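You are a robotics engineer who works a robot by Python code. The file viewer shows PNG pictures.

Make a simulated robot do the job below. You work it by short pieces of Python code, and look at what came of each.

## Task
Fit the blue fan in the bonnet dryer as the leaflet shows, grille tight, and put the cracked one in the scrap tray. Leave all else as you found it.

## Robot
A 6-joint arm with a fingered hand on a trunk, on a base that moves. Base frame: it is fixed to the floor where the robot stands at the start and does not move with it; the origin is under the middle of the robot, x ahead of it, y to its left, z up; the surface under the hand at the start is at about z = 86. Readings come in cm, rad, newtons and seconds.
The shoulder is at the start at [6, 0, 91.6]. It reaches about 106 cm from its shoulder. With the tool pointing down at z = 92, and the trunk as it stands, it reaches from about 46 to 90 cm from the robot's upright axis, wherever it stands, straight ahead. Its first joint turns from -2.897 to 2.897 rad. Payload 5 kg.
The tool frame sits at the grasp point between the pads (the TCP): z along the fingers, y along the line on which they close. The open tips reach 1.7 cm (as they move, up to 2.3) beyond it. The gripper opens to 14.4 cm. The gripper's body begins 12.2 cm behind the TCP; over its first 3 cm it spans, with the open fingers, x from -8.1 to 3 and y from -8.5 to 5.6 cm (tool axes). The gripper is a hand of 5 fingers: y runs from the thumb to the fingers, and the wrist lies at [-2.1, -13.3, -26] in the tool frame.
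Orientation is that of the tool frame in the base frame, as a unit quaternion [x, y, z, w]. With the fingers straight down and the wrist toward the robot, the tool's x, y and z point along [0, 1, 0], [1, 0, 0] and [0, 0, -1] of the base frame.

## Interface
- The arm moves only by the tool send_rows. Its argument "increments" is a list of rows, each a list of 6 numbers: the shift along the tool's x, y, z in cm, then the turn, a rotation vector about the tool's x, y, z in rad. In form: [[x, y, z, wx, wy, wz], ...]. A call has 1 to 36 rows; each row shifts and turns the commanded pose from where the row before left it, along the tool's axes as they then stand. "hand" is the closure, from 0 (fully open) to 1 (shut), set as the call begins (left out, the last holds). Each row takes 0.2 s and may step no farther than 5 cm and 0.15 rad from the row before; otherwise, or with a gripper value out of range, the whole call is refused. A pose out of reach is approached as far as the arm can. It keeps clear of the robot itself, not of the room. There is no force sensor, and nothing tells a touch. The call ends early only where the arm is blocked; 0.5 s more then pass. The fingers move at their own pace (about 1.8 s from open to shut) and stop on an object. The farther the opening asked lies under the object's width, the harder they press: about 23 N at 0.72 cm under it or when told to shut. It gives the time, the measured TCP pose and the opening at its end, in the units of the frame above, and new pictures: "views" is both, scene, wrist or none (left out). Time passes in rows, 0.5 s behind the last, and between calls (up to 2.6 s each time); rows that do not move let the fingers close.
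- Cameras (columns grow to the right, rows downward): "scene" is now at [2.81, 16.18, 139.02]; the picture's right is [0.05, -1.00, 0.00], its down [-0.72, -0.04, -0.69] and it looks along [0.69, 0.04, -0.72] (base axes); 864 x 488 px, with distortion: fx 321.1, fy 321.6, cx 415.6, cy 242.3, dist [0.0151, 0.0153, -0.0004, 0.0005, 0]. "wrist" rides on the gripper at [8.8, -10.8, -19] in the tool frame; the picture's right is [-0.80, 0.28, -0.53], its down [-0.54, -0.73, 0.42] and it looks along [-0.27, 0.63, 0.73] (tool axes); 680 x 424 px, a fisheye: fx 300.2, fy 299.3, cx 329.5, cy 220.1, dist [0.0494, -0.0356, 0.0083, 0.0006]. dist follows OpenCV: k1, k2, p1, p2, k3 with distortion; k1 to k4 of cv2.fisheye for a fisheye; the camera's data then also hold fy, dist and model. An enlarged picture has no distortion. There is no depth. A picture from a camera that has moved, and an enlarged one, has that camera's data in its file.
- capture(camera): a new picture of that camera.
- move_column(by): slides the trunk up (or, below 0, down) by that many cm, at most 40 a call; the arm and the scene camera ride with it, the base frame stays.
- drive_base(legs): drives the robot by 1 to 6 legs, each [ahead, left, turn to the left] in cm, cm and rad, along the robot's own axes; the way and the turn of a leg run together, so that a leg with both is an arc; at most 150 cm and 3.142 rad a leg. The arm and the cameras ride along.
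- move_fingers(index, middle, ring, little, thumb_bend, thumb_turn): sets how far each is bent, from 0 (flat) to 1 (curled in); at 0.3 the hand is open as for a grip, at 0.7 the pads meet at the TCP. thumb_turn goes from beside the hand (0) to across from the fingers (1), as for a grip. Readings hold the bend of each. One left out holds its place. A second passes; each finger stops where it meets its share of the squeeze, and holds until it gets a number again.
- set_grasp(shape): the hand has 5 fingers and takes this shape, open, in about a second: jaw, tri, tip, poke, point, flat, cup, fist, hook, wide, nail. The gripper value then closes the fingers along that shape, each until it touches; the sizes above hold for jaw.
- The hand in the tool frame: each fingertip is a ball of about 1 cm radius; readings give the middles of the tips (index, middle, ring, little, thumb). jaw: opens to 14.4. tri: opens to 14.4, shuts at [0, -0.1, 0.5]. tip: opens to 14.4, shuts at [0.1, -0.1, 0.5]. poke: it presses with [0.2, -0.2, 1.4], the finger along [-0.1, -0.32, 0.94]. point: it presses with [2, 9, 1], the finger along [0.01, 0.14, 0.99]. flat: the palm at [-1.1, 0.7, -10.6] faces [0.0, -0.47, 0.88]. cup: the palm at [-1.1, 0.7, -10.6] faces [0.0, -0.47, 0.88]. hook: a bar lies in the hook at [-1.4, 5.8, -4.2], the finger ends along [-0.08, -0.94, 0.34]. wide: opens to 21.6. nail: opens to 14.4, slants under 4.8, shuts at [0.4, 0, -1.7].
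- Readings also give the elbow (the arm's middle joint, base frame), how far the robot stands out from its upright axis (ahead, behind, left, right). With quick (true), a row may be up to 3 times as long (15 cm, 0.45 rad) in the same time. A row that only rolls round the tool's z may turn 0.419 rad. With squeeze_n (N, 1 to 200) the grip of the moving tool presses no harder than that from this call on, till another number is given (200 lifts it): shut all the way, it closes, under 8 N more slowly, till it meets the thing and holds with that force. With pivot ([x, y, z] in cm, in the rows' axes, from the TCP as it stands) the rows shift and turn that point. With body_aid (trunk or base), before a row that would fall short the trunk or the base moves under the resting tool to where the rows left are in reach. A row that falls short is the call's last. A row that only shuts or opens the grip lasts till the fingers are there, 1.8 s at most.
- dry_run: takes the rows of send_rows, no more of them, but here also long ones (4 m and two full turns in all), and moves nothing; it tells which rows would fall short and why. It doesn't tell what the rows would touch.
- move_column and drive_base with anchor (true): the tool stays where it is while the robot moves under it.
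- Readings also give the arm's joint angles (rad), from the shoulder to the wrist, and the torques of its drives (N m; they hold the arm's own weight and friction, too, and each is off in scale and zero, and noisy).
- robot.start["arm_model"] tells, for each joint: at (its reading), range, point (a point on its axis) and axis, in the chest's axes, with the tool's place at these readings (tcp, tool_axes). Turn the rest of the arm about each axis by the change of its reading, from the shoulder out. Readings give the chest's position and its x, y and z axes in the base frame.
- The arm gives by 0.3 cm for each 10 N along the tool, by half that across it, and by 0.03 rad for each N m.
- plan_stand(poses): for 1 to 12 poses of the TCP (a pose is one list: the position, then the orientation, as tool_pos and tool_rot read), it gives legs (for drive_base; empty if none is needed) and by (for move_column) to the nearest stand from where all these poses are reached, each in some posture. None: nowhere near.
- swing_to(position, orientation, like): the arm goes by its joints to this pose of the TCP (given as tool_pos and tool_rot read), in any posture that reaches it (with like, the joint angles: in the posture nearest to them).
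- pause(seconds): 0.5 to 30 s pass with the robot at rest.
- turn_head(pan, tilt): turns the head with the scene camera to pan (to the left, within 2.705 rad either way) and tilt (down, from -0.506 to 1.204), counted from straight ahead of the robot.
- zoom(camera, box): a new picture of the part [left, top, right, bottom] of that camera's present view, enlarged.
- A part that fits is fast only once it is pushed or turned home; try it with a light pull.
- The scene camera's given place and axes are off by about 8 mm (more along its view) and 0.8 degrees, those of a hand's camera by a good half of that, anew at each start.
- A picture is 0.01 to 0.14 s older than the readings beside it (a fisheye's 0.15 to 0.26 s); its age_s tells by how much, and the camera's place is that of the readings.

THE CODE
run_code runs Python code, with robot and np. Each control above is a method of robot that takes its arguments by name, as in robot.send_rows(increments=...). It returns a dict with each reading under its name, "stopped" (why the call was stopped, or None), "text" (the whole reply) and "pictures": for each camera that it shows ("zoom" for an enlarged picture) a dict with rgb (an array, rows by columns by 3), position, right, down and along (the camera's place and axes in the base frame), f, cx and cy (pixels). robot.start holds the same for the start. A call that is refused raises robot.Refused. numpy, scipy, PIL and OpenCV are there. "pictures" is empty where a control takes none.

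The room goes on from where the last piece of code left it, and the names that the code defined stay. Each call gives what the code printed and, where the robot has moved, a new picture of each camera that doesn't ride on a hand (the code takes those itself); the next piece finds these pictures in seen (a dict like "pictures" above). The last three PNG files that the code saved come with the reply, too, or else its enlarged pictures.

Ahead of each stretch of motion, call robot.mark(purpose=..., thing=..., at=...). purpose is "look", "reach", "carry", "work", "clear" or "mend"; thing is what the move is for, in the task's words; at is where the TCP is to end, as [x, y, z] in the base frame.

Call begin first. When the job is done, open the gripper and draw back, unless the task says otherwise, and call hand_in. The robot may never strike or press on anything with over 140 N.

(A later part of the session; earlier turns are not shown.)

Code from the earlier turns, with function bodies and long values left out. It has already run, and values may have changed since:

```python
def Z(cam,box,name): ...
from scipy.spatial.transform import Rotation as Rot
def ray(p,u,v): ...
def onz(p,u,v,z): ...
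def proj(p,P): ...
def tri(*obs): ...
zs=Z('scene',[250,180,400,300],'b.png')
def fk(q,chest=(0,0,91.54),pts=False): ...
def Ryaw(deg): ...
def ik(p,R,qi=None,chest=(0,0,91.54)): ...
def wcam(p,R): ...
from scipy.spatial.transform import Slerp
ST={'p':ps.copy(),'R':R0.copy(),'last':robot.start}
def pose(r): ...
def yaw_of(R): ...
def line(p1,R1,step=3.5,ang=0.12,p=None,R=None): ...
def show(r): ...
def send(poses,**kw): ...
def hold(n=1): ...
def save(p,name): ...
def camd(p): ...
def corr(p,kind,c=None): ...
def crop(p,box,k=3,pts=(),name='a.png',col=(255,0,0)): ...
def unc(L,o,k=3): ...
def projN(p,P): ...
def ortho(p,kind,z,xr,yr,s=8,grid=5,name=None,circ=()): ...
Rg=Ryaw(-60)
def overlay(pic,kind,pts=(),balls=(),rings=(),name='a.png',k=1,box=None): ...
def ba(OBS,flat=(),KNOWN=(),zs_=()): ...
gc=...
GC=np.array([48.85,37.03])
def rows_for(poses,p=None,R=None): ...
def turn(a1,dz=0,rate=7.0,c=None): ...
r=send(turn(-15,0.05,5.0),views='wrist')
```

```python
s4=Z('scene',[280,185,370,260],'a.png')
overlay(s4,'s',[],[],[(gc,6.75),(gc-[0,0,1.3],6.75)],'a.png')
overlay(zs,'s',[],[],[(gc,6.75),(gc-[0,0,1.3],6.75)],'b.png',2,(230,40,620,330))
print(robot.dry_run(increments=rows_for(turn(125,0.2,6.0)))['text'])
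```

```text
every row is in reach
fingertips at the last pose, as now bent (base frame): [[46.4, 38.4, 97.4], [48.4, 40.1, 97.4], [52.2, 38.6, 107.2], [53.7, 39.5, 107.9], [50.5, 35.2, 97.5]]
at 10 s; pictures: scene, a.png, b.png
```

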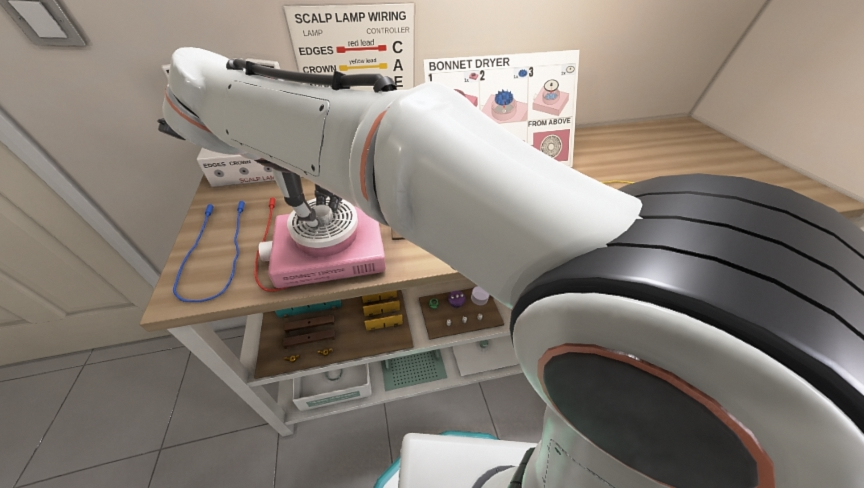

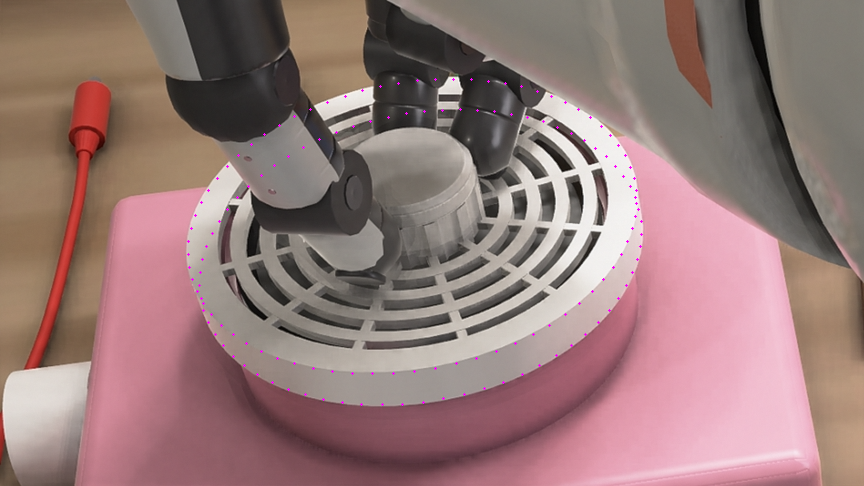

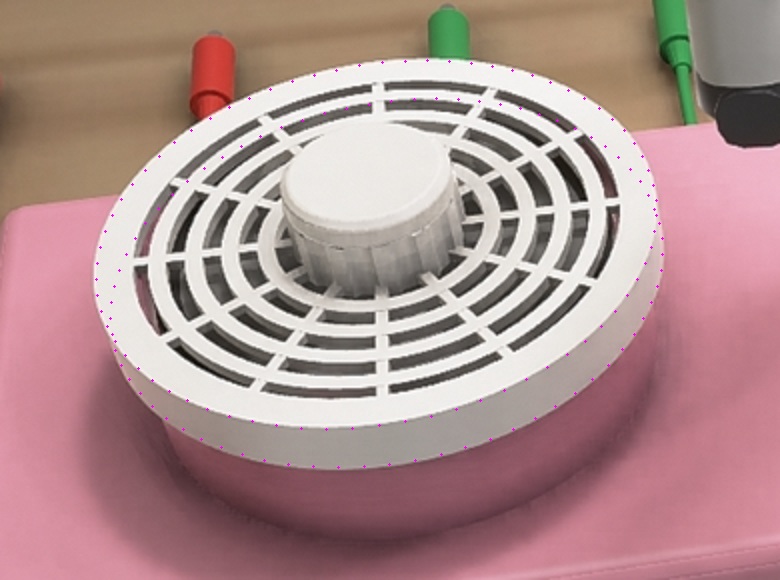

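```python
robot.mark(purpose='work',thing='grille',at=[*GC,97.9])
r=send(turn(120,0.25,6.5),views='wrist')
save(r['pictures']['wrist'],'a.png')
w5a=Z('wrist',[220,160,420,380],'b.png')
s5=Z('scene',[280,185,370,260],'c.png')
overlay(s5,'s',[],[],[(gc,6.75),(gc-[0,0,1.3],6.75)],'c.png')
```

```text
t 15.1 stop None pos [48.93 36.97 97.79] yaw 119.7 z-axis [0.006, -0.0, -1.0] w 2.99 cmd-meas [-0.08  0.06  0.11]
 tips [[1.34, 2.54, 0.43], [-1.2, 2.46, 0.56], [-3.45, -0.6, -9.32], [-5.28, -0.79, -10.01], [-0.03, -2.55, 0.43]] bend [0.62, 0.62, 1.0, 1.0, 0.62, 1.0]
 q [-0.475, 0.367, 0.0, 1.283, 0.054, 1.854, -2.243] tau [-5.55, -27.56, -0.77, -19.36, 4.13, 1.37, 0.05] chest [0.09, 0.17, 91.6]
at 15 s; pictures: scene, a.png, b.png, c.png
```

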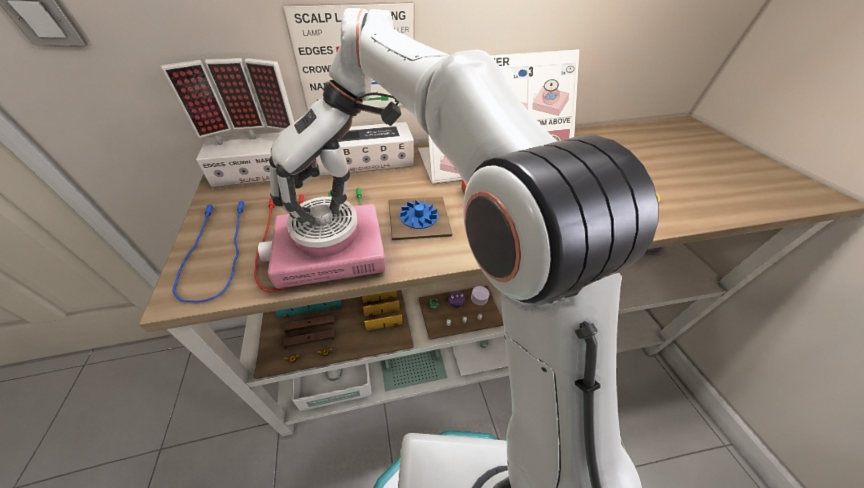

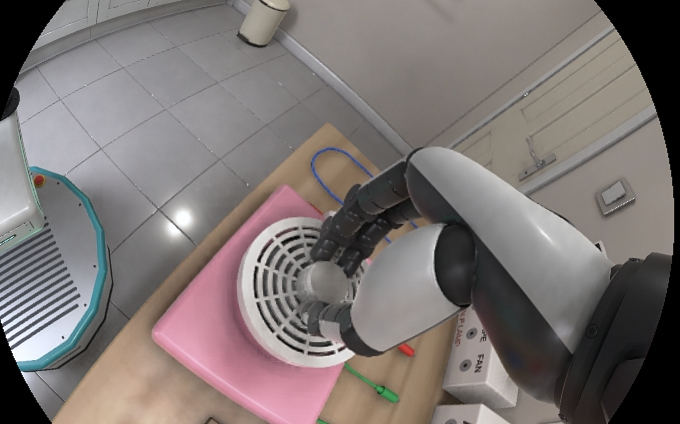

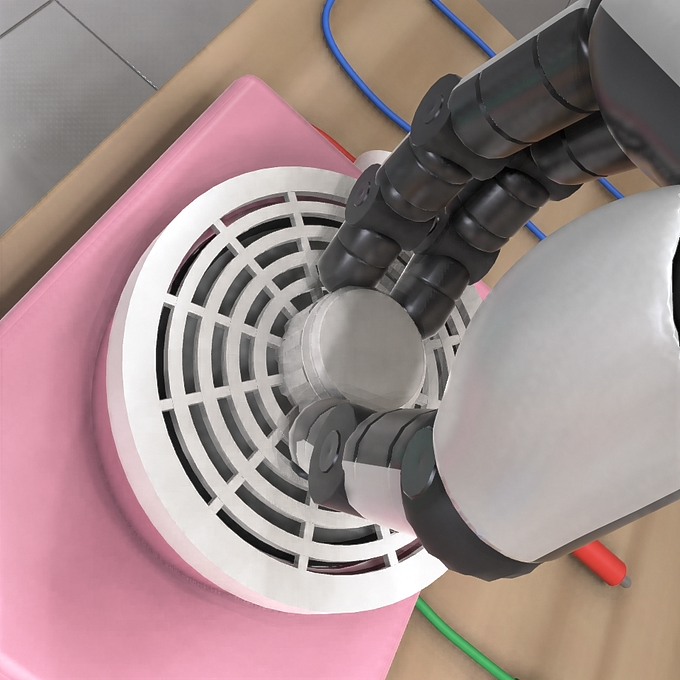

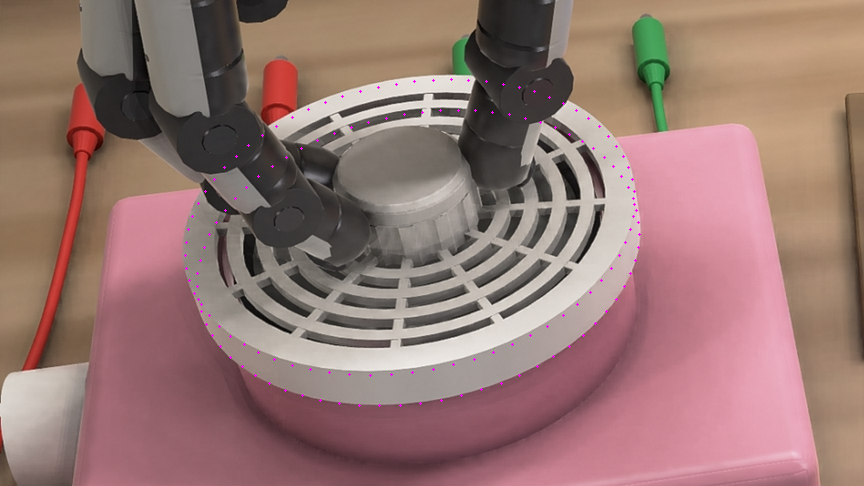

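```python
robot.mark(purpose='work',thing='grille',at=[*GC,98.4])
r=send(line(ST['p']+[0,0,0.5],ST['R'],step=0.25),views='wrist')
w6a=Z('wrist',[220,160,420,380],'b.png')
s6=Z('scene',[280,185,370,260],'c.png')
overlay(s6,'s',[],[],[(gc,6.75),(gc-[0,0,1.3],6.75)],'c.png')
```

```text
t 15.6 stop None pos [48.94 36.97 97.83] yaw 119.7 z-axis [0.001, -0.004, -1.0] w 3.01 cmd-meas [-0.09  0.06  0.57]
 tips [[1.34, 2.54, 0.43], [-1.2, 2.46, 0.56], [-3.45, -0.6, -9.32], [-5.28, -0.79, -10.01], [-0.03, -2.55, 0.43]] bend [0.62, 0.62, 1.0, 1.0, 0.62, 1.0]
 q [-0.475, 0.37, 0.0, 1.276, 0.051, 1.862, -2.243] tau [-5.15, -31.55, -0.83, -23.2, 4.94, 2.1, 0.1] chest [0.11, 0.17, 91.58]
at 16 s; pictures: scene, b.png, c.png
```

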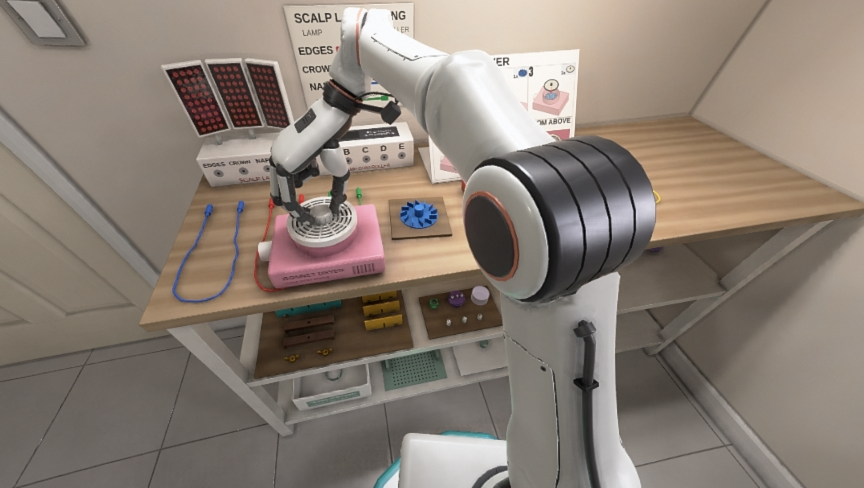

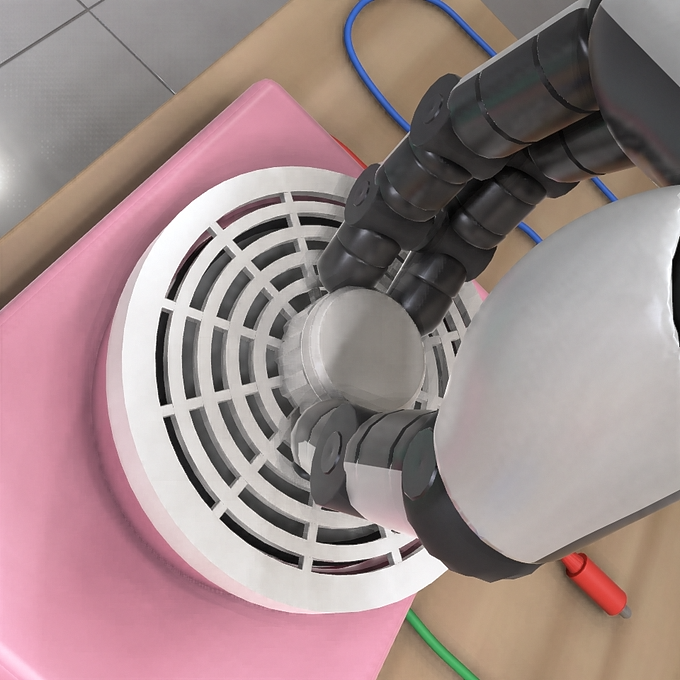

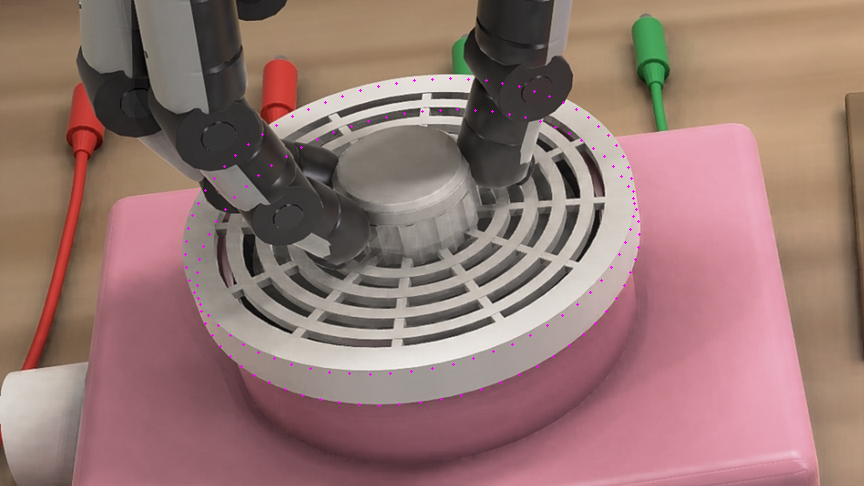

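```python
def roll(a1,rate=12):
    a0=yaw_of(ST['R']);n=int(np.ceil(abs(a1-a0)/rate));t=np.arange(1,n+1)/n
    return [(ST['p'].copy(),Ryaw(a0+(a1-a0)*s)) for s in t]
robot.mark(purpose='reach',thing='grille',at=[48.85,37.08,97.75])
r=send(line([48.85,37.08,97.75],ST['R'],step=0.35)+[(np.array([48.85,37.08,97.75]),ST['R'])],hand=0.63)
r=send(roll(-60,12))
r=send(hold(1),hand=1.0)
r=send(hold(3),views='wrist')
w7a=Z('wrist',[220,160,420,380],'b.png')
```

```text
t 16.7 stop None pos [48.81 37.17 97.79] yaw 119.9 z-axis [0.004, 0.001, -1.0] w 5.18 cmd-meas [ 0.04 -0.09 -0.04]
 tips [[1.33, 3.23, 0.51], [-1.22, 3.46, 0.48], [-3.44, -1.03, -8.8], [-5.25, -1.06, -9.52], [-0.01, -3.78, 0.37]] bend [0.57, 0.56, 1.0, 1.0, 0.55, 1.0]
 q [-0.478, 0.37, 0.0, 1.279, 0.058, 1.854, -2.239] tau [-1.98, -26.49, -0.74, -17.72, 2.42, 1.5, 0.15] chest [0.09, 0.2, 91.6]
t 20.1 stop None pos [48.92 37.12 97.79] yaw -60.1 z-axis [0.011, 0.007, -1.0] w 5.44 cmd-meas [-0.07 -0.04 -0.04]
 tips [[1.17, 3.63, 0.62], [-1.4, 3.74, 0.49], [-3.51, -1.07, -7.84], [-5.06, -1.15, -8.77], [-0.01, -3.78, 0.37]] bend [0.55, 0.55, 0.95, 0.96, 0.55, 1.0]
 q [-0.946, 0.391, 0.0, 1.25, -1.363, 2.185, 1.196] tau [-1.54, -27.47, -0.83, -16.83, -2.58, -0.93, 0.23] chest [0.08, 0.25, 91.6]
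t 20.8 stop None pos [48.88 37.14 97.82] yaw -59.7 z-axis [-0.001, 0.002, -1.0] w 4.23 cmd-meas [-0.03 -0.06 -0.07]
 tips [[1.14, 2.94, 0.66], [-1.24, 2.97, 0.46], [-3.51, -1.07, -7.84], [-5.06, -1.15, -8.77], [-0.01, -3.46, 0.52]] bend [0.59, 0.59, 0.95, 0.96, 0.58, 1.0]
 q [-0.944, 0.394, 0.0, 1.243, -1.363, 2.19, 1.183] tau [-0.41, -26.43, -0.81, -16.06, -2.66, -0.85, 0.16] chest [0.05, 0.23, 91.6]
t 21.9 stop None pos [48.95 37.08 97.78] yaw -59.9 z-axis [0.004, 0.001, -1.0] w 3.17 cmd-meas [-0.1   0.   -0.03]
 tips [[1.29, 2.5, 0.6], [-1.24, 2.47, 0.5], [-3.47, -1.04, -8.53], [-5.15, -1.07, -9.44], [0.0, -2.74, 0.41]] bend [0.62, 0.62, 0.98, 0.99, 0.61, 1.0]
 q [-0.944, 0.394, 0.0, 1.244, -1.367, 2.192, 1.183] tau [-2.86, -27.22, -0.82, -16.38, -2.22, -0.44, 0.11] chest [0.07, 0.23, 91.59]
at 22 s; pictures: scene, b.png
```

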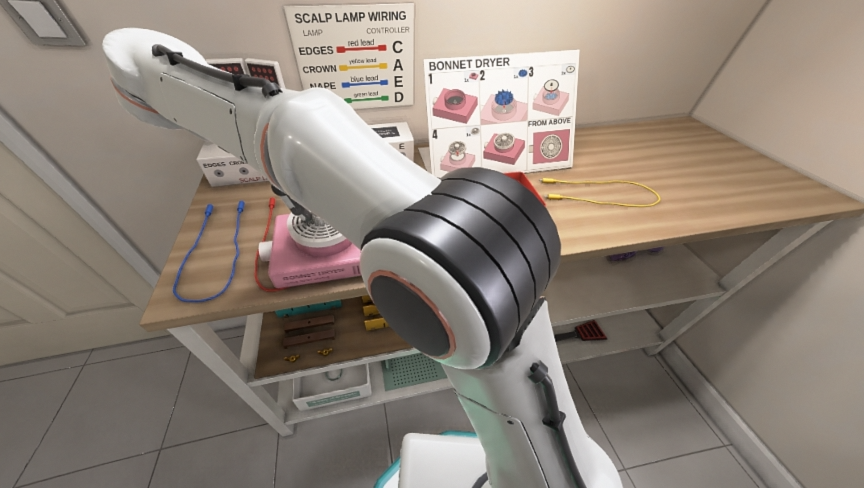

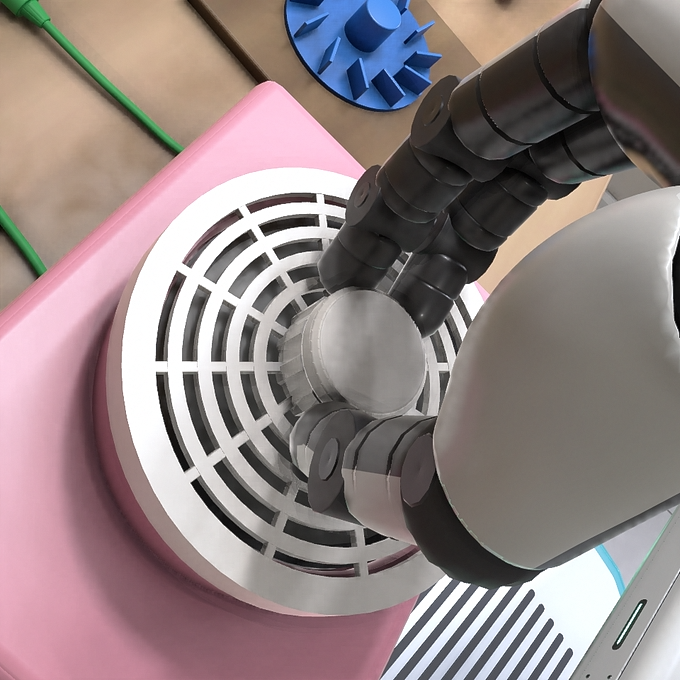

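```python
robot.mark(purpose='work',thing='grille',at=[48.85,37.08,98.2])
t=turn(120,0.45,7.0)
r=send(t+[t[-1]],views='wrist')
w8a=Z('wrist',[220,160,420,380],'b.png')
s8=Z('scene',[280,185,370,260],'c.png')
overlay(s8,'s',[],[],[(gc,6.75),(gc-[0,0,1.3],6.75)],'c.png')
```

```text
t 27.5 stop None pos [48.95 37.28 98.06] yaw 120.0 z-axis [0.001, 0.004, -1.0] w 2.93 cmd-meas [-0.1  -0.2   0.14]
 tips [[1.3, 2.36, 0.56], [-1.13, 2.31, 0.46], [-3.63, -0.57, -9.29], [-5.15, -0.81, -10.06], [0.08, -2.81, 0.33]] bend [0.62, 0.63, 1.0, 1.0, 0.61, 1.0]
 q [-0.475, 0.37, 0.0, 1.271, 0.054, 1.868, -2.248] tau [-4.88, -31.9, -0.92, -22.46, 4.89, 1.97, 0.09] chest [0.11, 0.18, 91.59]
at 27 s; pictures: scene, b.png, c.png
```

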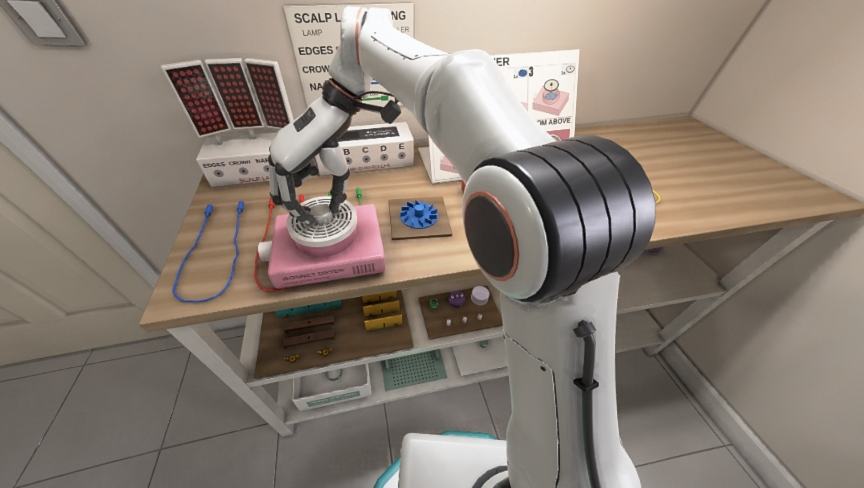

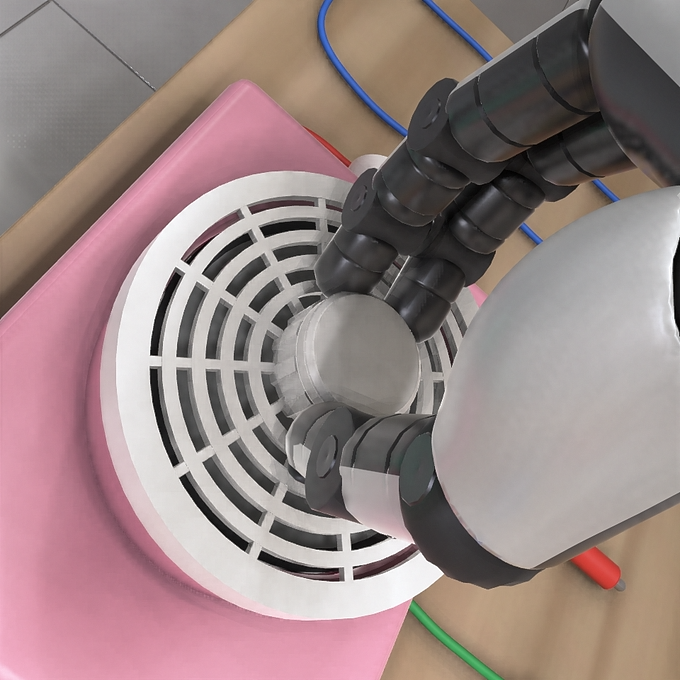

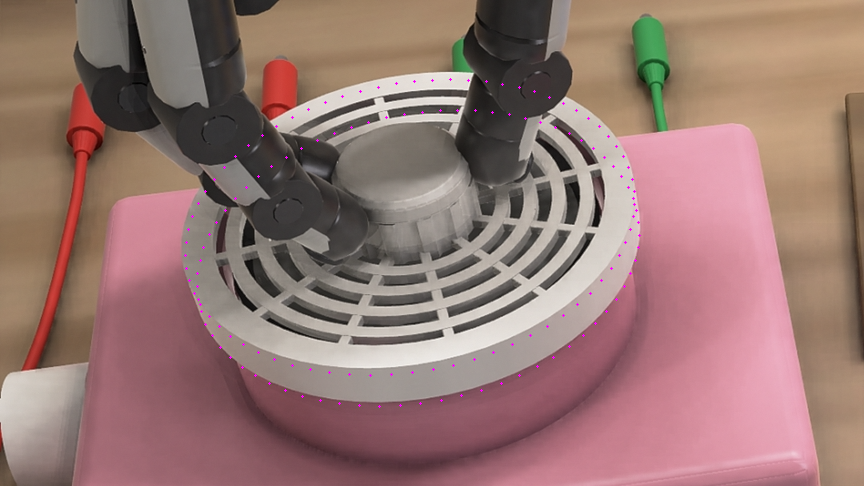

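```python
robot.mark(purpose='work',thing='grille',at=[48.85,37.08,98.6])
t=line(ST['p']+[0,0,0.4],ST['R'],step=0.2)
r=send(t+[t[-1]],views='wrist')
w9a=Z('wrist',[220,160,420,380],'b.png')
s9=Z('scene',[280,185,370,260],'c.png')
overlay(s9,'s',[],[],[(gc,6.75),(gc-[0,0,1.3],6.75)],'c.png')
```

```text
t 28.1 stop None pos [48.93 37.33 98.11] yaw 120.1 z-axis [-0.001, 0.002, -1.0] w 2.91 cmd-meas [-0.08 -0.25  0.49]
 tips [[1.3, 2.36, 0.56], [-1.29, 2.27, 0.52], [-3.63, -0.57, -9.29], [-5.15, -0.81, -10.06], [0.08, -2.81, 0.33]] bend [0.62, 0.63, 1.0, 1.0, 0.61, 1.0]
 q [-0.476, 0.372, 0.0, 1.267, 0.051, 1.873, -2.248] tau [-4.86, -33.96, -0.85, -24.42, 5.43, 2.93, 0.26] chest [0.1, 0.15, 91.52]
at 28 s; pictures: scene, b.png, c.png
```

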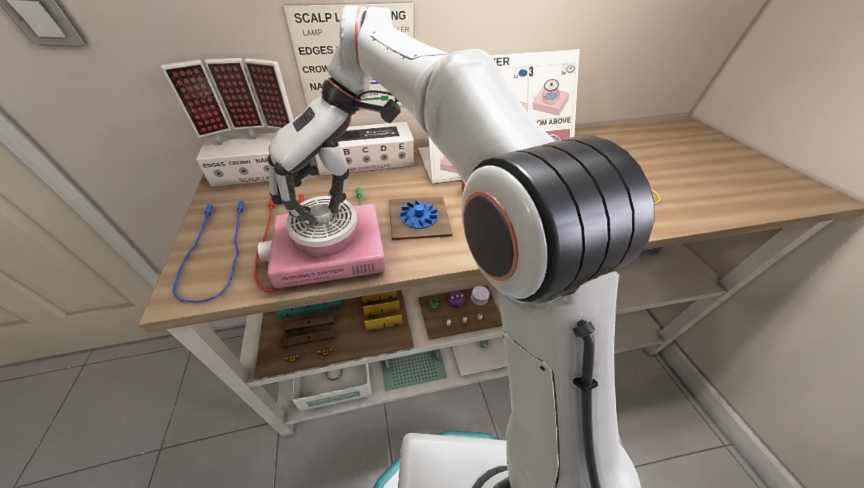

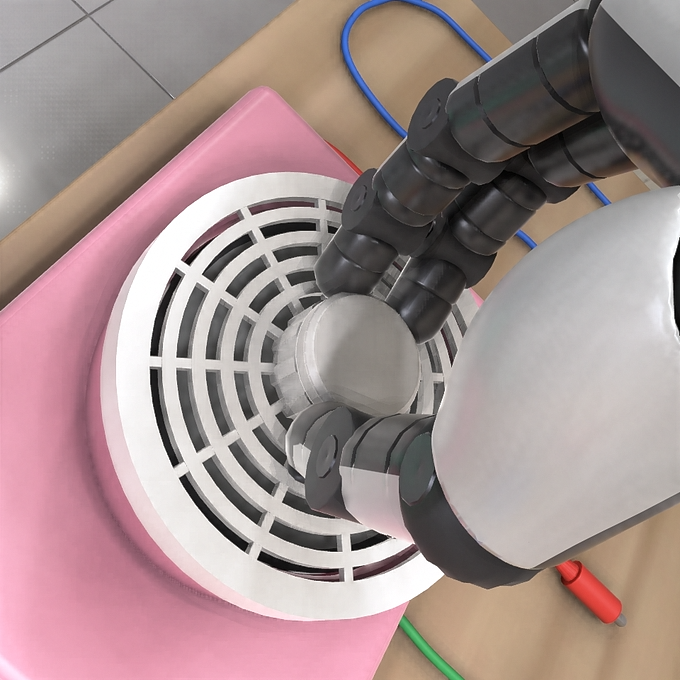

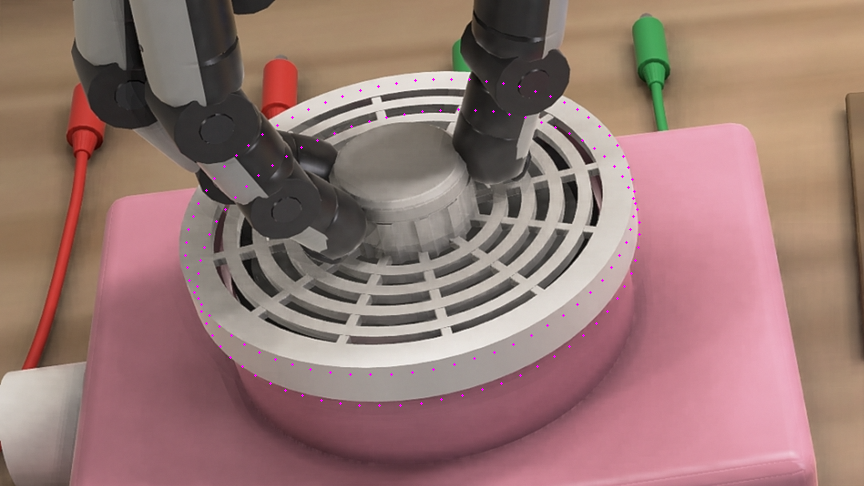

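```python
pc=np.array([48.88,37.15,97.9])
robot.mark(purpose='reach',thing='grille',at=pc.tolist())
r=send(line(pc,ST['R'],step=0.4)+[(pc,ST['R'])],hand=0.58)
r=send(roll(-60,11))
r=send(hold(8),hand=1.0,views='wrist')
w10a=Z('wrist',[220,160,420,380],'b.png')
```

```text
t 29.2 stop None pos [48.77 37.25 97.83] yaw 119.9 z-axis [-0.001, 0.004, -1.0] w 5.27 cmd-meas [ 0.11 -0.1   0.07]
 tips [[1.29, 3.68, 0.53], [-1.28, 3.67, 0.55], [-3.59, -0.86, -8.85], [-5.15, -1.01, -9.62], [0.01, -4.15, 0.38]] bend [0.55, 0.55, 1.0, 1.0, 0.55, 1.0]
 q [-0.478, 0.374, 0.0, 1.272, 0.056, 1.864, -2.244] tau [-1.75, -28.02, -0.78, -18.41, 2.61, 1.6, 0.19] chest [0.07, 0.16, 91.54]
t 33.1 stop None pos [48.89 37.21 97.88] yaw -60.1 z-axis [0.005, 0.005, -1.0] w 6.0 cmd-meas [-0.01 -0.06  0.02]
 tips [[1.27, 3.95, 0.55], [-1.27, 4.06, 0.47], [-3.59, -0.98, -7.97], [-5.22, -1.1, -8.83], [0.01, -4.21, 0.49]] bend [0.53, 0.53, 0.95, 0.96, 0.54, 1.0]
 q [-0.946, 0.394, 0.0, 1.239, -1.368, 2.196, 1.183] tau [-1.86, -27.98, -0.84, -18.27, -2.67, -0.93, 0.22] chest [-0.07, 0.17, 91.63]
t 35.6 stop None pos [48.88 37.21 97.86] yaw -59.7 z-axis [0.001, 0.002, -1.0] w 3.07 cmd-meas [ 0.   -0.06  0.04]
 tips [[1.16, 2.44, 0.54], [-1.3, 2.61, 0.52], [-3.5, -0.83, -9.17], [-5.19, -0.83, -9.99], [0.05, -2.7, 0.4]] bend [0.62, 0.62, 1.0, 1.0, 0.61, 1.0]
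 q [-0.946, 0.396, 0.0, 1.237, -1.37, 2.197, 1.176] tau [-2.9, -28.2, -0.82, -17.68, -2.32, -0.71, 0.15] chest [-0.07, 0.17, 91.63]
at 36 s; pictures: scene, b.png
```

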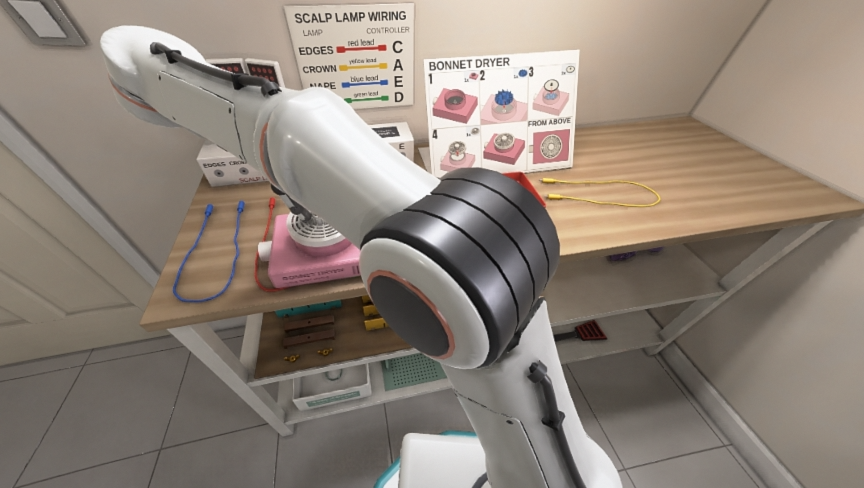

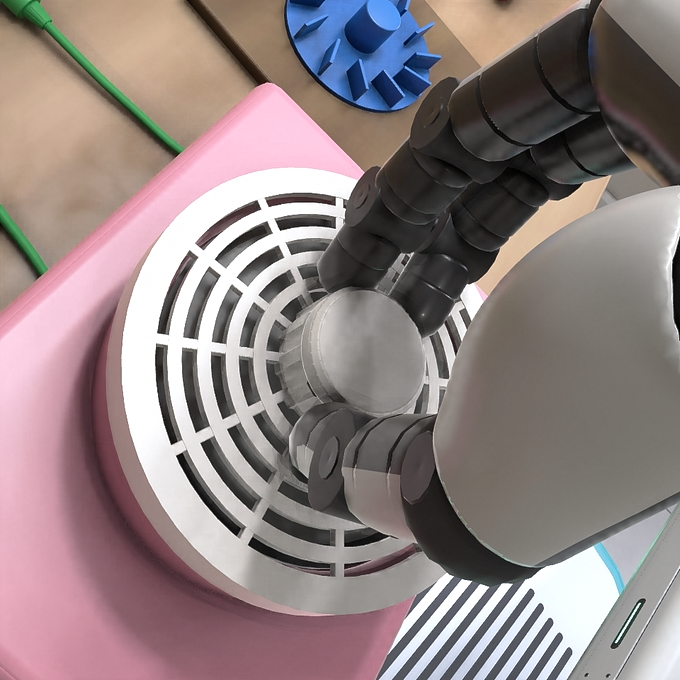

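```python
robot.mark(purpose='work',thing='grille',at=[48.88,37.15,98.45])
t=turn(120,0.55,7.0)
r=send(t+[t[-1]]*3,views='wrist')
w11a=Z('wrist',[220,160,420,380],'b.png')
s11=Z('scene',[280,185,370,260],'c.png')
overlay(s11,'s',[],[],[(gc,6.75),(gc-[0,0,1.3],6.75)],'c.png')
```

```text
t 41.5 stop None pos [49.03 37.16 98.2 ] yaw 119.9 z-axis [0.001, 0.004, -1.0] w 2.84 cmd-meas [-0.15 -0.01  0.25]
 tips [[1.21, 2.4, 0.63], [-1.27, 2.42, 0.48], [-3.62, -0.67, -9.24], [-5.15, -0.68, -10.03], [0.07, -2.7, 0.4]] bend [0.62, 0.62, 1.0, 1.0, 0.61, 1.0]
 q [-0.476, 0.37, 0.0, 1.269, 0.054, 1.868, -2.246] tau [-3.82, -31.7, -0.77, -22.99, 4.22, 2.12, 0.2] chest [-0.03, 0.13, 91.63]
at 42 s; pictures: scene, b.png, c.png
```

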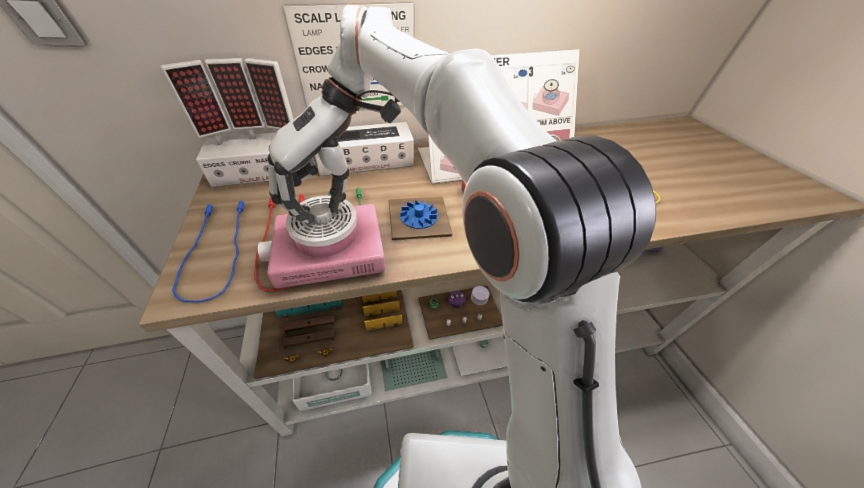

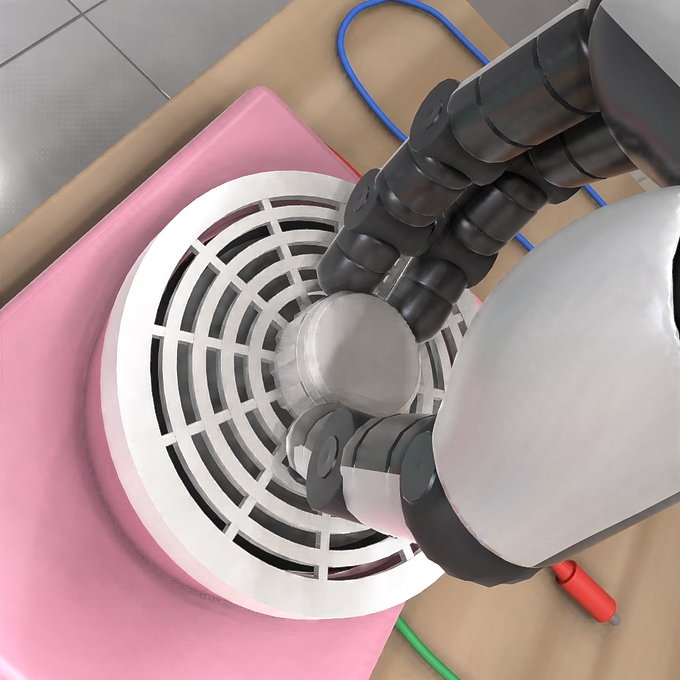

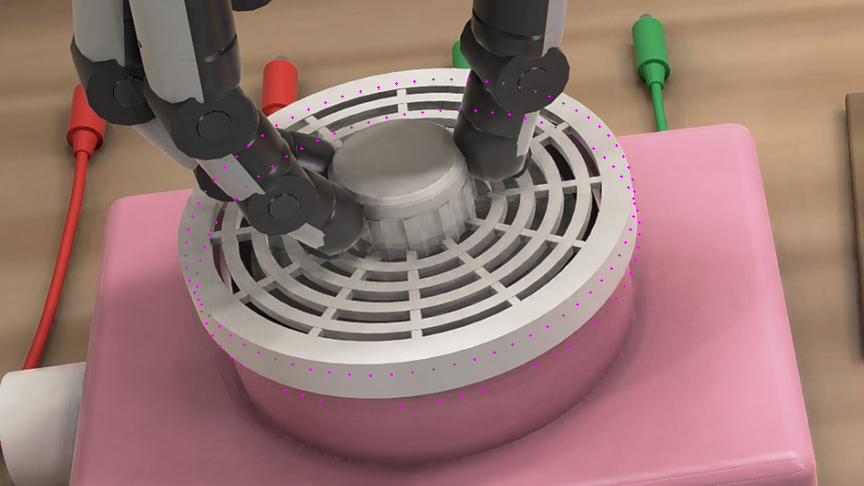

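```python
def stroke(z,dz,a0=-60,a1=120,xy=(48.88,37.15)):
    pc=np.array([*xy,z])
    robot.mark(purpose='reach',thing='grille',at=pc.tolist())
    send(line(pc,ST['R'],step=0.4)+[(pc,ST['R'])],hand=0.58)
    send(roll(a0,11))
    send(hold(5),hand=1.0)
    robot.mark(purpose='work',thing='grille',at=(pc+[0,0,dz]).tolist())
    t=turn(a1,dz,7.0)
    return send(t+[t[-1]]*3,views='wrist')
r=stroke(98.0,0.55)
w12a=Z('wrist',[220,160,420,380],'b.png')
s12=Z('scene',[280,185,370,260],'c.png')
overlay(s12,'s',[],[],[(gc,6.75),(gc-[0,0,1.3],6.75)],'c.png')
```

```text
t 42.6 stop None pos [49.07 37.16 98.08] yaw 119.8 z-axis [-0.002, -0.001, -1.0] w 5.19 cmd-meas [-0.19 -0.01 -0.08]
 tips [[1.2, 3.7, 0.58], [-1.39, 3.8, 0.61], [-3.43, -0.78, -8.81], [-5.21, -0.96, -9.6], [-0.04, -4.09, 0.39]] bend [0.54, 0.55, 1.0, 1.0, 0.55, 1.0]
 q [-0.476, 0.374, 0.0, 1.265, 0.051, 1.869, -2.241] tau [-2.09, -27.27, -0.76, -17.89, 2.18, 1.41, 0.22] chest [-0.05, 0.14, 91.63]
t 46.5 stop None pos [49.05 37.12 98.09] yaw -60.2 z-axis [0.003, 0.005, -1.0] w 6.0 cmd-meas [-0.17  0.03 -0.09]
 tips [[1.21, 4.12, 0.59], [-1.25, 3.98, 0.58], [-3.51, -1.0, -7.74], [-5.24, -1.12, -8.74], [0.04, -4.14, 0.41]] bend [0.53, 0.53, 0.95, 0.96, 0.53, 1.0]
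 q [-0.944, 0.398, 0.0, 1.23, -1.375, 2.21, 1.171] tau [-2.11, -28.28, -0.85, -17.54, -2.64, -0.93, 0.24] chest [-0.07, 0.17, 91.63]
t 48.0 stop None pos [49.02 37.2  98.1 ] yaw -60.2 z-axis [0.001, 0.004, -1.0] w 3.05 cmd-meas [-0.14 -0.05 -0.1 ]
 tips [[1.35, 2.61, 0.49], [-1.12, 2.6, 0.67], [-3.52, -0.99, -7.84], [-5.24, -1.12, -8.74], [0.02, -2.8, 0.44]] bend [0.61, 0.61, 0.95, 0.96, 0.62, 1.0]
 q [-0.944, 0.4, 0.0, 1.227, -1.374, 2.211, 1.169] tau [-2.05, -27.79, -0.85, -16.8, -2.26, -0.89, 0.17] chest [-0.08, 0.17, 91.62]
t 54.2 stop None pos [48.93 37.25 98.58] yaw 119.7 z-axis [0.0, 0.0, -1.0] w 2.79 cmd-meas [-0.05 -0.1  -0.03]
 tips [[1.36, 2.44, 0.48], [-1.22, 2.54, 0.58], [-3.6, -0.62, -9.26], [-5.14, -0.71, -10.03], [-0.07, -2.69, 0.33]] bend [0.62, 0.62, 1.0, 1.0, 0.62, 1.0]
 q [-0.478, 0.372, 0.0, 1.258, 0.049, 1.874, -2.238] tau [-2.12, -28.26, -0.71, -19.07, 2.65, 1.92, 0.21] chest [-0.04, 0.14, 91.63]
at 54 s; pictures: scene, b.png, c.png
```

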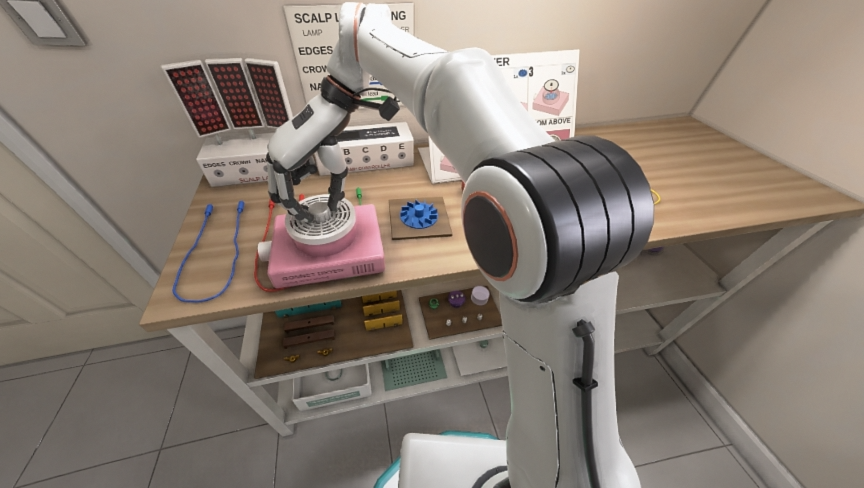

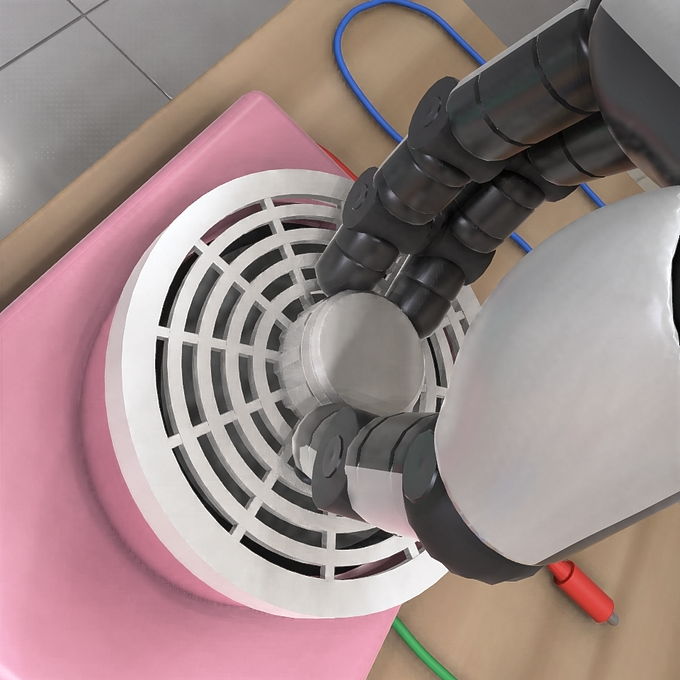

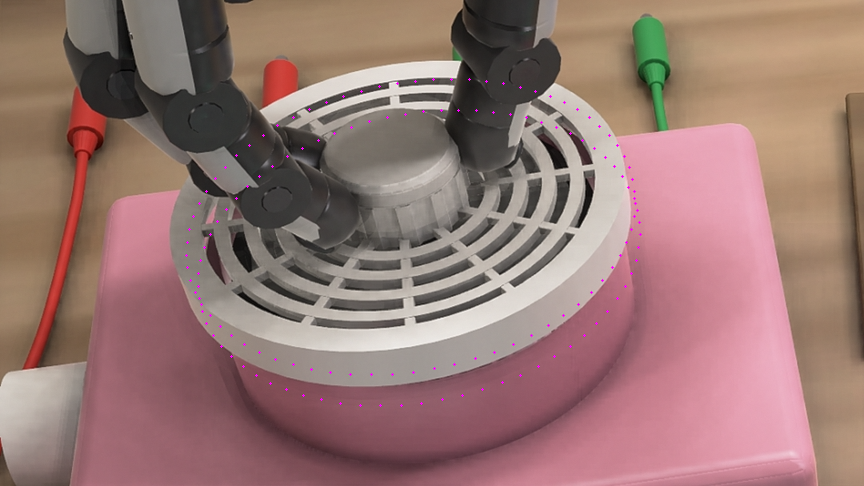

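```python
def path(wps,vmax=3.6,wmax=7.5,blend=3.0,ease=2):
    # wps: list of (pos, yaw_deg or R); corners rounded, eased ends
    P=[ST['p'].copy()]+[np.array(w[0],float) for w in wps]
    Rr=[ST['R']]+[Ryaw(w[1]) if np.isscalar(w[1]) else w[1] for w in wps]
    cost=[max(np.linalg.norm(P[i+1]-P[i])/vmax,np.degrees(np.linalg.norm(Rot.from_matrix(Rr[i].T@Rr[i+1]).as_rotvec()))/wmax,1e-3) for i in range(len(wps))]
    s=np.r_[0,np.cumsum(cost)];sl=Slerp(s,Rot.from_matrix(Rr));P=np.array(P)
    def at(t):
        t=np.clip(t,0,s[-1]);return np.array([np.interp(t,s,P[:,k]) for k in range(3)]).T
    n=int(np.ceil(s[-1]+ease));v=np.minimum(1,np.minimum(np.arange(n)+1,n-np.arange(n))/(ease+1.));T=np.cumsum(v)/v.sum()*s[-1]
    out=[]
    for t in T:
        h=min(blend/vmax,t,s[-1]-t);tt=np.clip(t+np.linspace(-h,h,9),0,s[-1])
        out.append((at(tt).mean(0),sl(tt).mean().as_matrix()))
    return out
def check(t):
    print(len(t),'rows;',robot.dry_run(increments=rows_for(t))['text'])
GP=np.array([64.0,-21.5])
t=path([([48.88,37.15,103.5],120),([62,-14,100],35),([*GP,96],25),([*GP,91.5],25)],blend=2.5)
check(t)
robot.mark(purpose='carry',thing='grille',at=[*GP,89.2])
r=send(t+[t[-1]]*2,views='wrist')
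save(r['pictures']['wrist'],'a.png')
s13=Z('scene',[280,185,370,260],'c.png')
```

```text
22 rows; every row is in reach
fingertips at the last pose, as now bent (base frame): [[65.4, -19.3, 90.9], [66.5, -21.6, 90.8], [64.7, -25.0, 100.7], [65.3, -26.5, 101.4], [61.3, -22.7, 91.0]]
t 59.9 stop None pos [ 63.8  -21.51  91.6 ] yaw 24.7 z-axis [-0.003, -0.001, -1.0] w 2.79 cmd-meas [ 0.2   0.01 -0.1 ]
 tips [[1.36, 2.44, 0.48], [-1.19, 2.42, 0.59], [-3.6, -0.62, -9.26], [-5.14, -0.71, -10.03], [0.05, -2.71, 0.37]] bend [0.62, 0.62, 1.0, 1.0, 0.62, 1.0]
 q [0.557, 0.3, 0.0, 1.525, 0.297, 1.204, -1.574] tau [-2.3, -28.43, -0.75, -20.68, 2.19, 0.22, 0.2] chest [0.03, 0.03, 91.43]
at 60 s; pictures: scene, a.png, c.png
```

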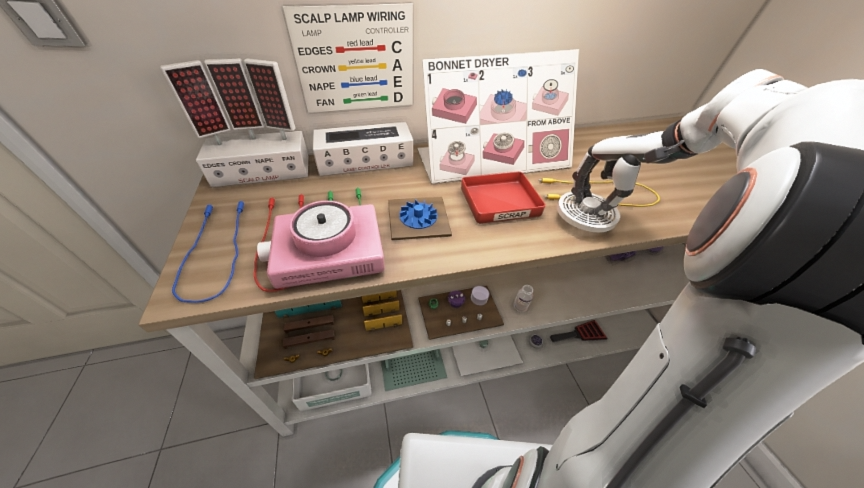

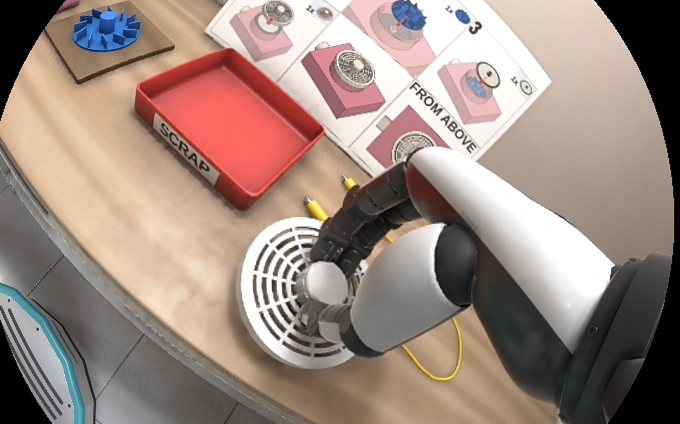

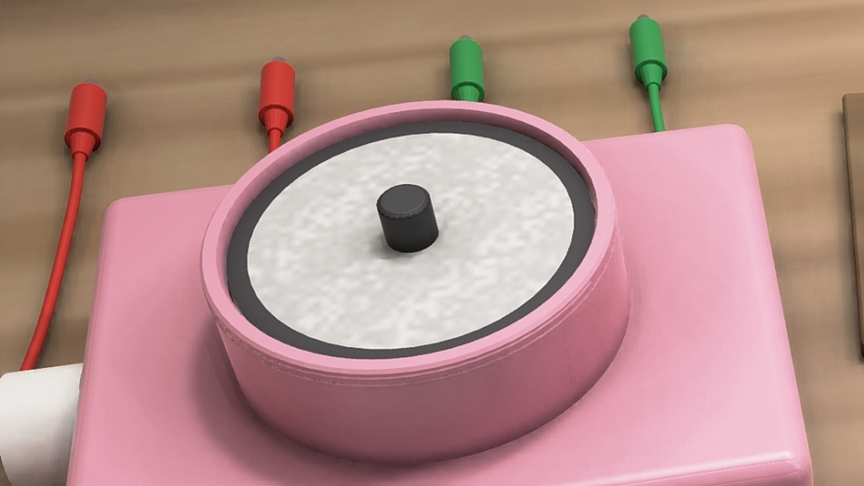

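```python
W13=r['pictures']['wrist'];S13=seen['scene']
w13b=Z('wrist',[20,0,200,110],'/tmp/w13b.png')
t=[(np.array([*GP,z]),ST['R']) for z in(90.7,90.0,89.5,89.2,89.0)]
r=send(t+[t[-1]]*2,views='wrist')
s14=Z('scene',[540,170,650,245],'c.png')
```

```text
t 61.4 stop None pos [ 63.76 -21.57  89.2 ] yaw 24.7 z-axis [0.001, -0.003, -1.0] w 2.83 cmd-meas [ 0.24  0.07 -0.2 ]
 tips [[1.42, 2.28, 0.46], [-1.19, 2.42, 0.59], [-3.6, -0.62, -9.26], [-5.14, -0.71, -10.03], [0.0, -2.73, 0.33]] bend [0.62, 0.62, 1.0, 1.0, 0.61, 1.0]
 q [0.557, 0.312, 0.0, 1.569, 0.337, 1.147, -1.597] tau [-3.36, -25.94, -0.8, -17.66, 1.74, 0.3, 0.23] chest [0.01, 0.03, 91.43]
at 61 s; pictures: scene, w13b.png, c.png
```

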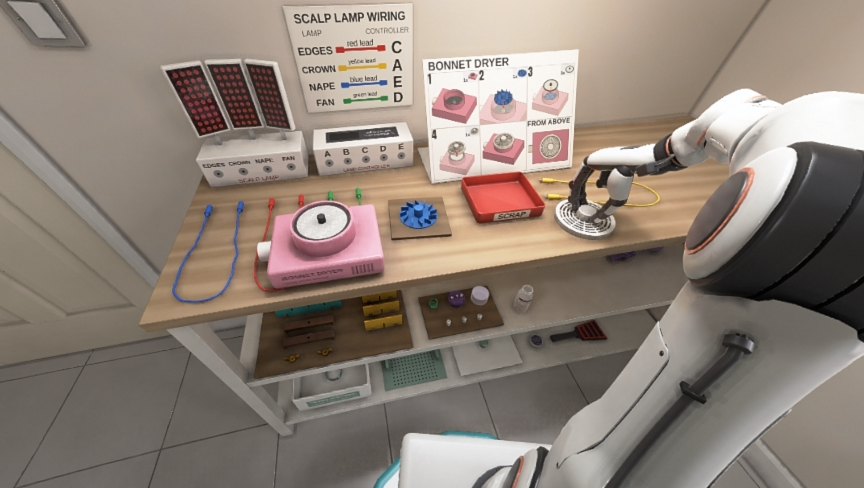

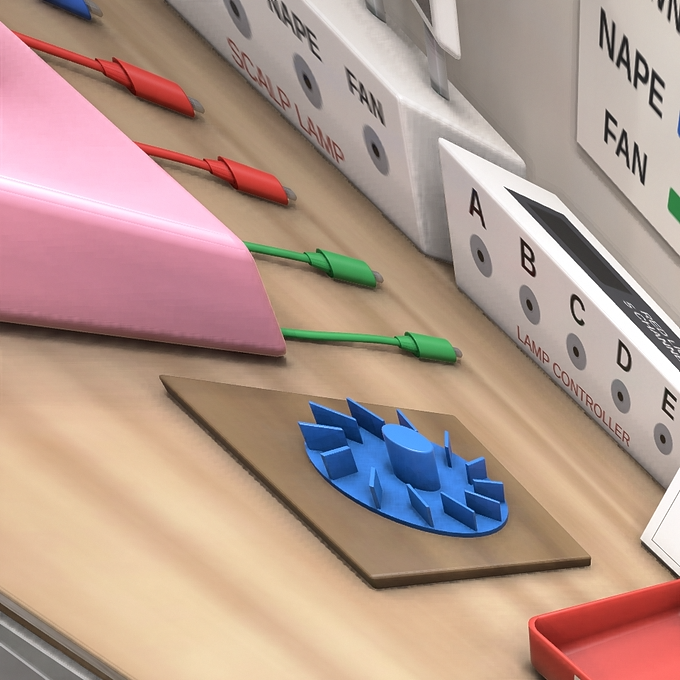

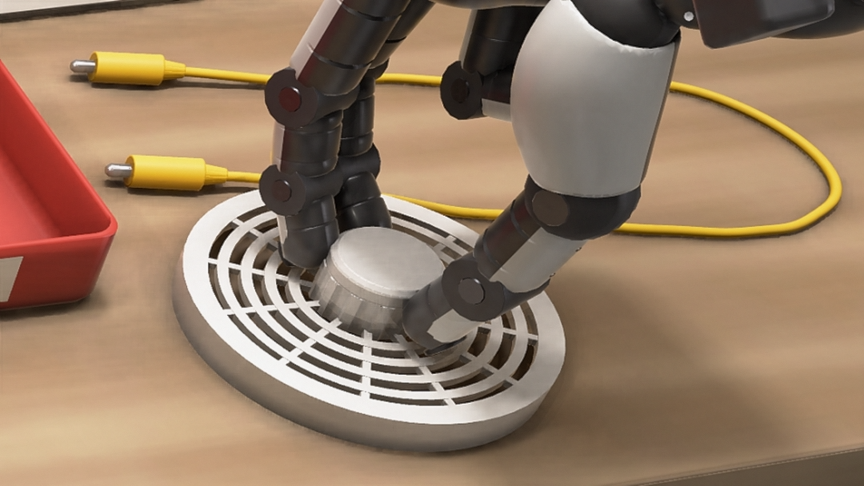

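```python
W14=r['pictures']['wrist'];P14=pose(r)
w14a=Z('wrist',[40,0,190,100],'a.png')
w14b=Z('wrist',[125,35,335,215],'b.png')
s14f=Z('scene',[383,192,455,242],'c.png')
s14d=Z('scene',[283,192,363,257],'/tmp/d.png')
s14t=Z('scene',[420,160,560,235],'/tmp/e.png')
save(w14a,'a.png');save(w14b,'b.png');save(s14f,'c.png')
```

```text
at 61 s; pictures: a.png, b.png, c.png
```

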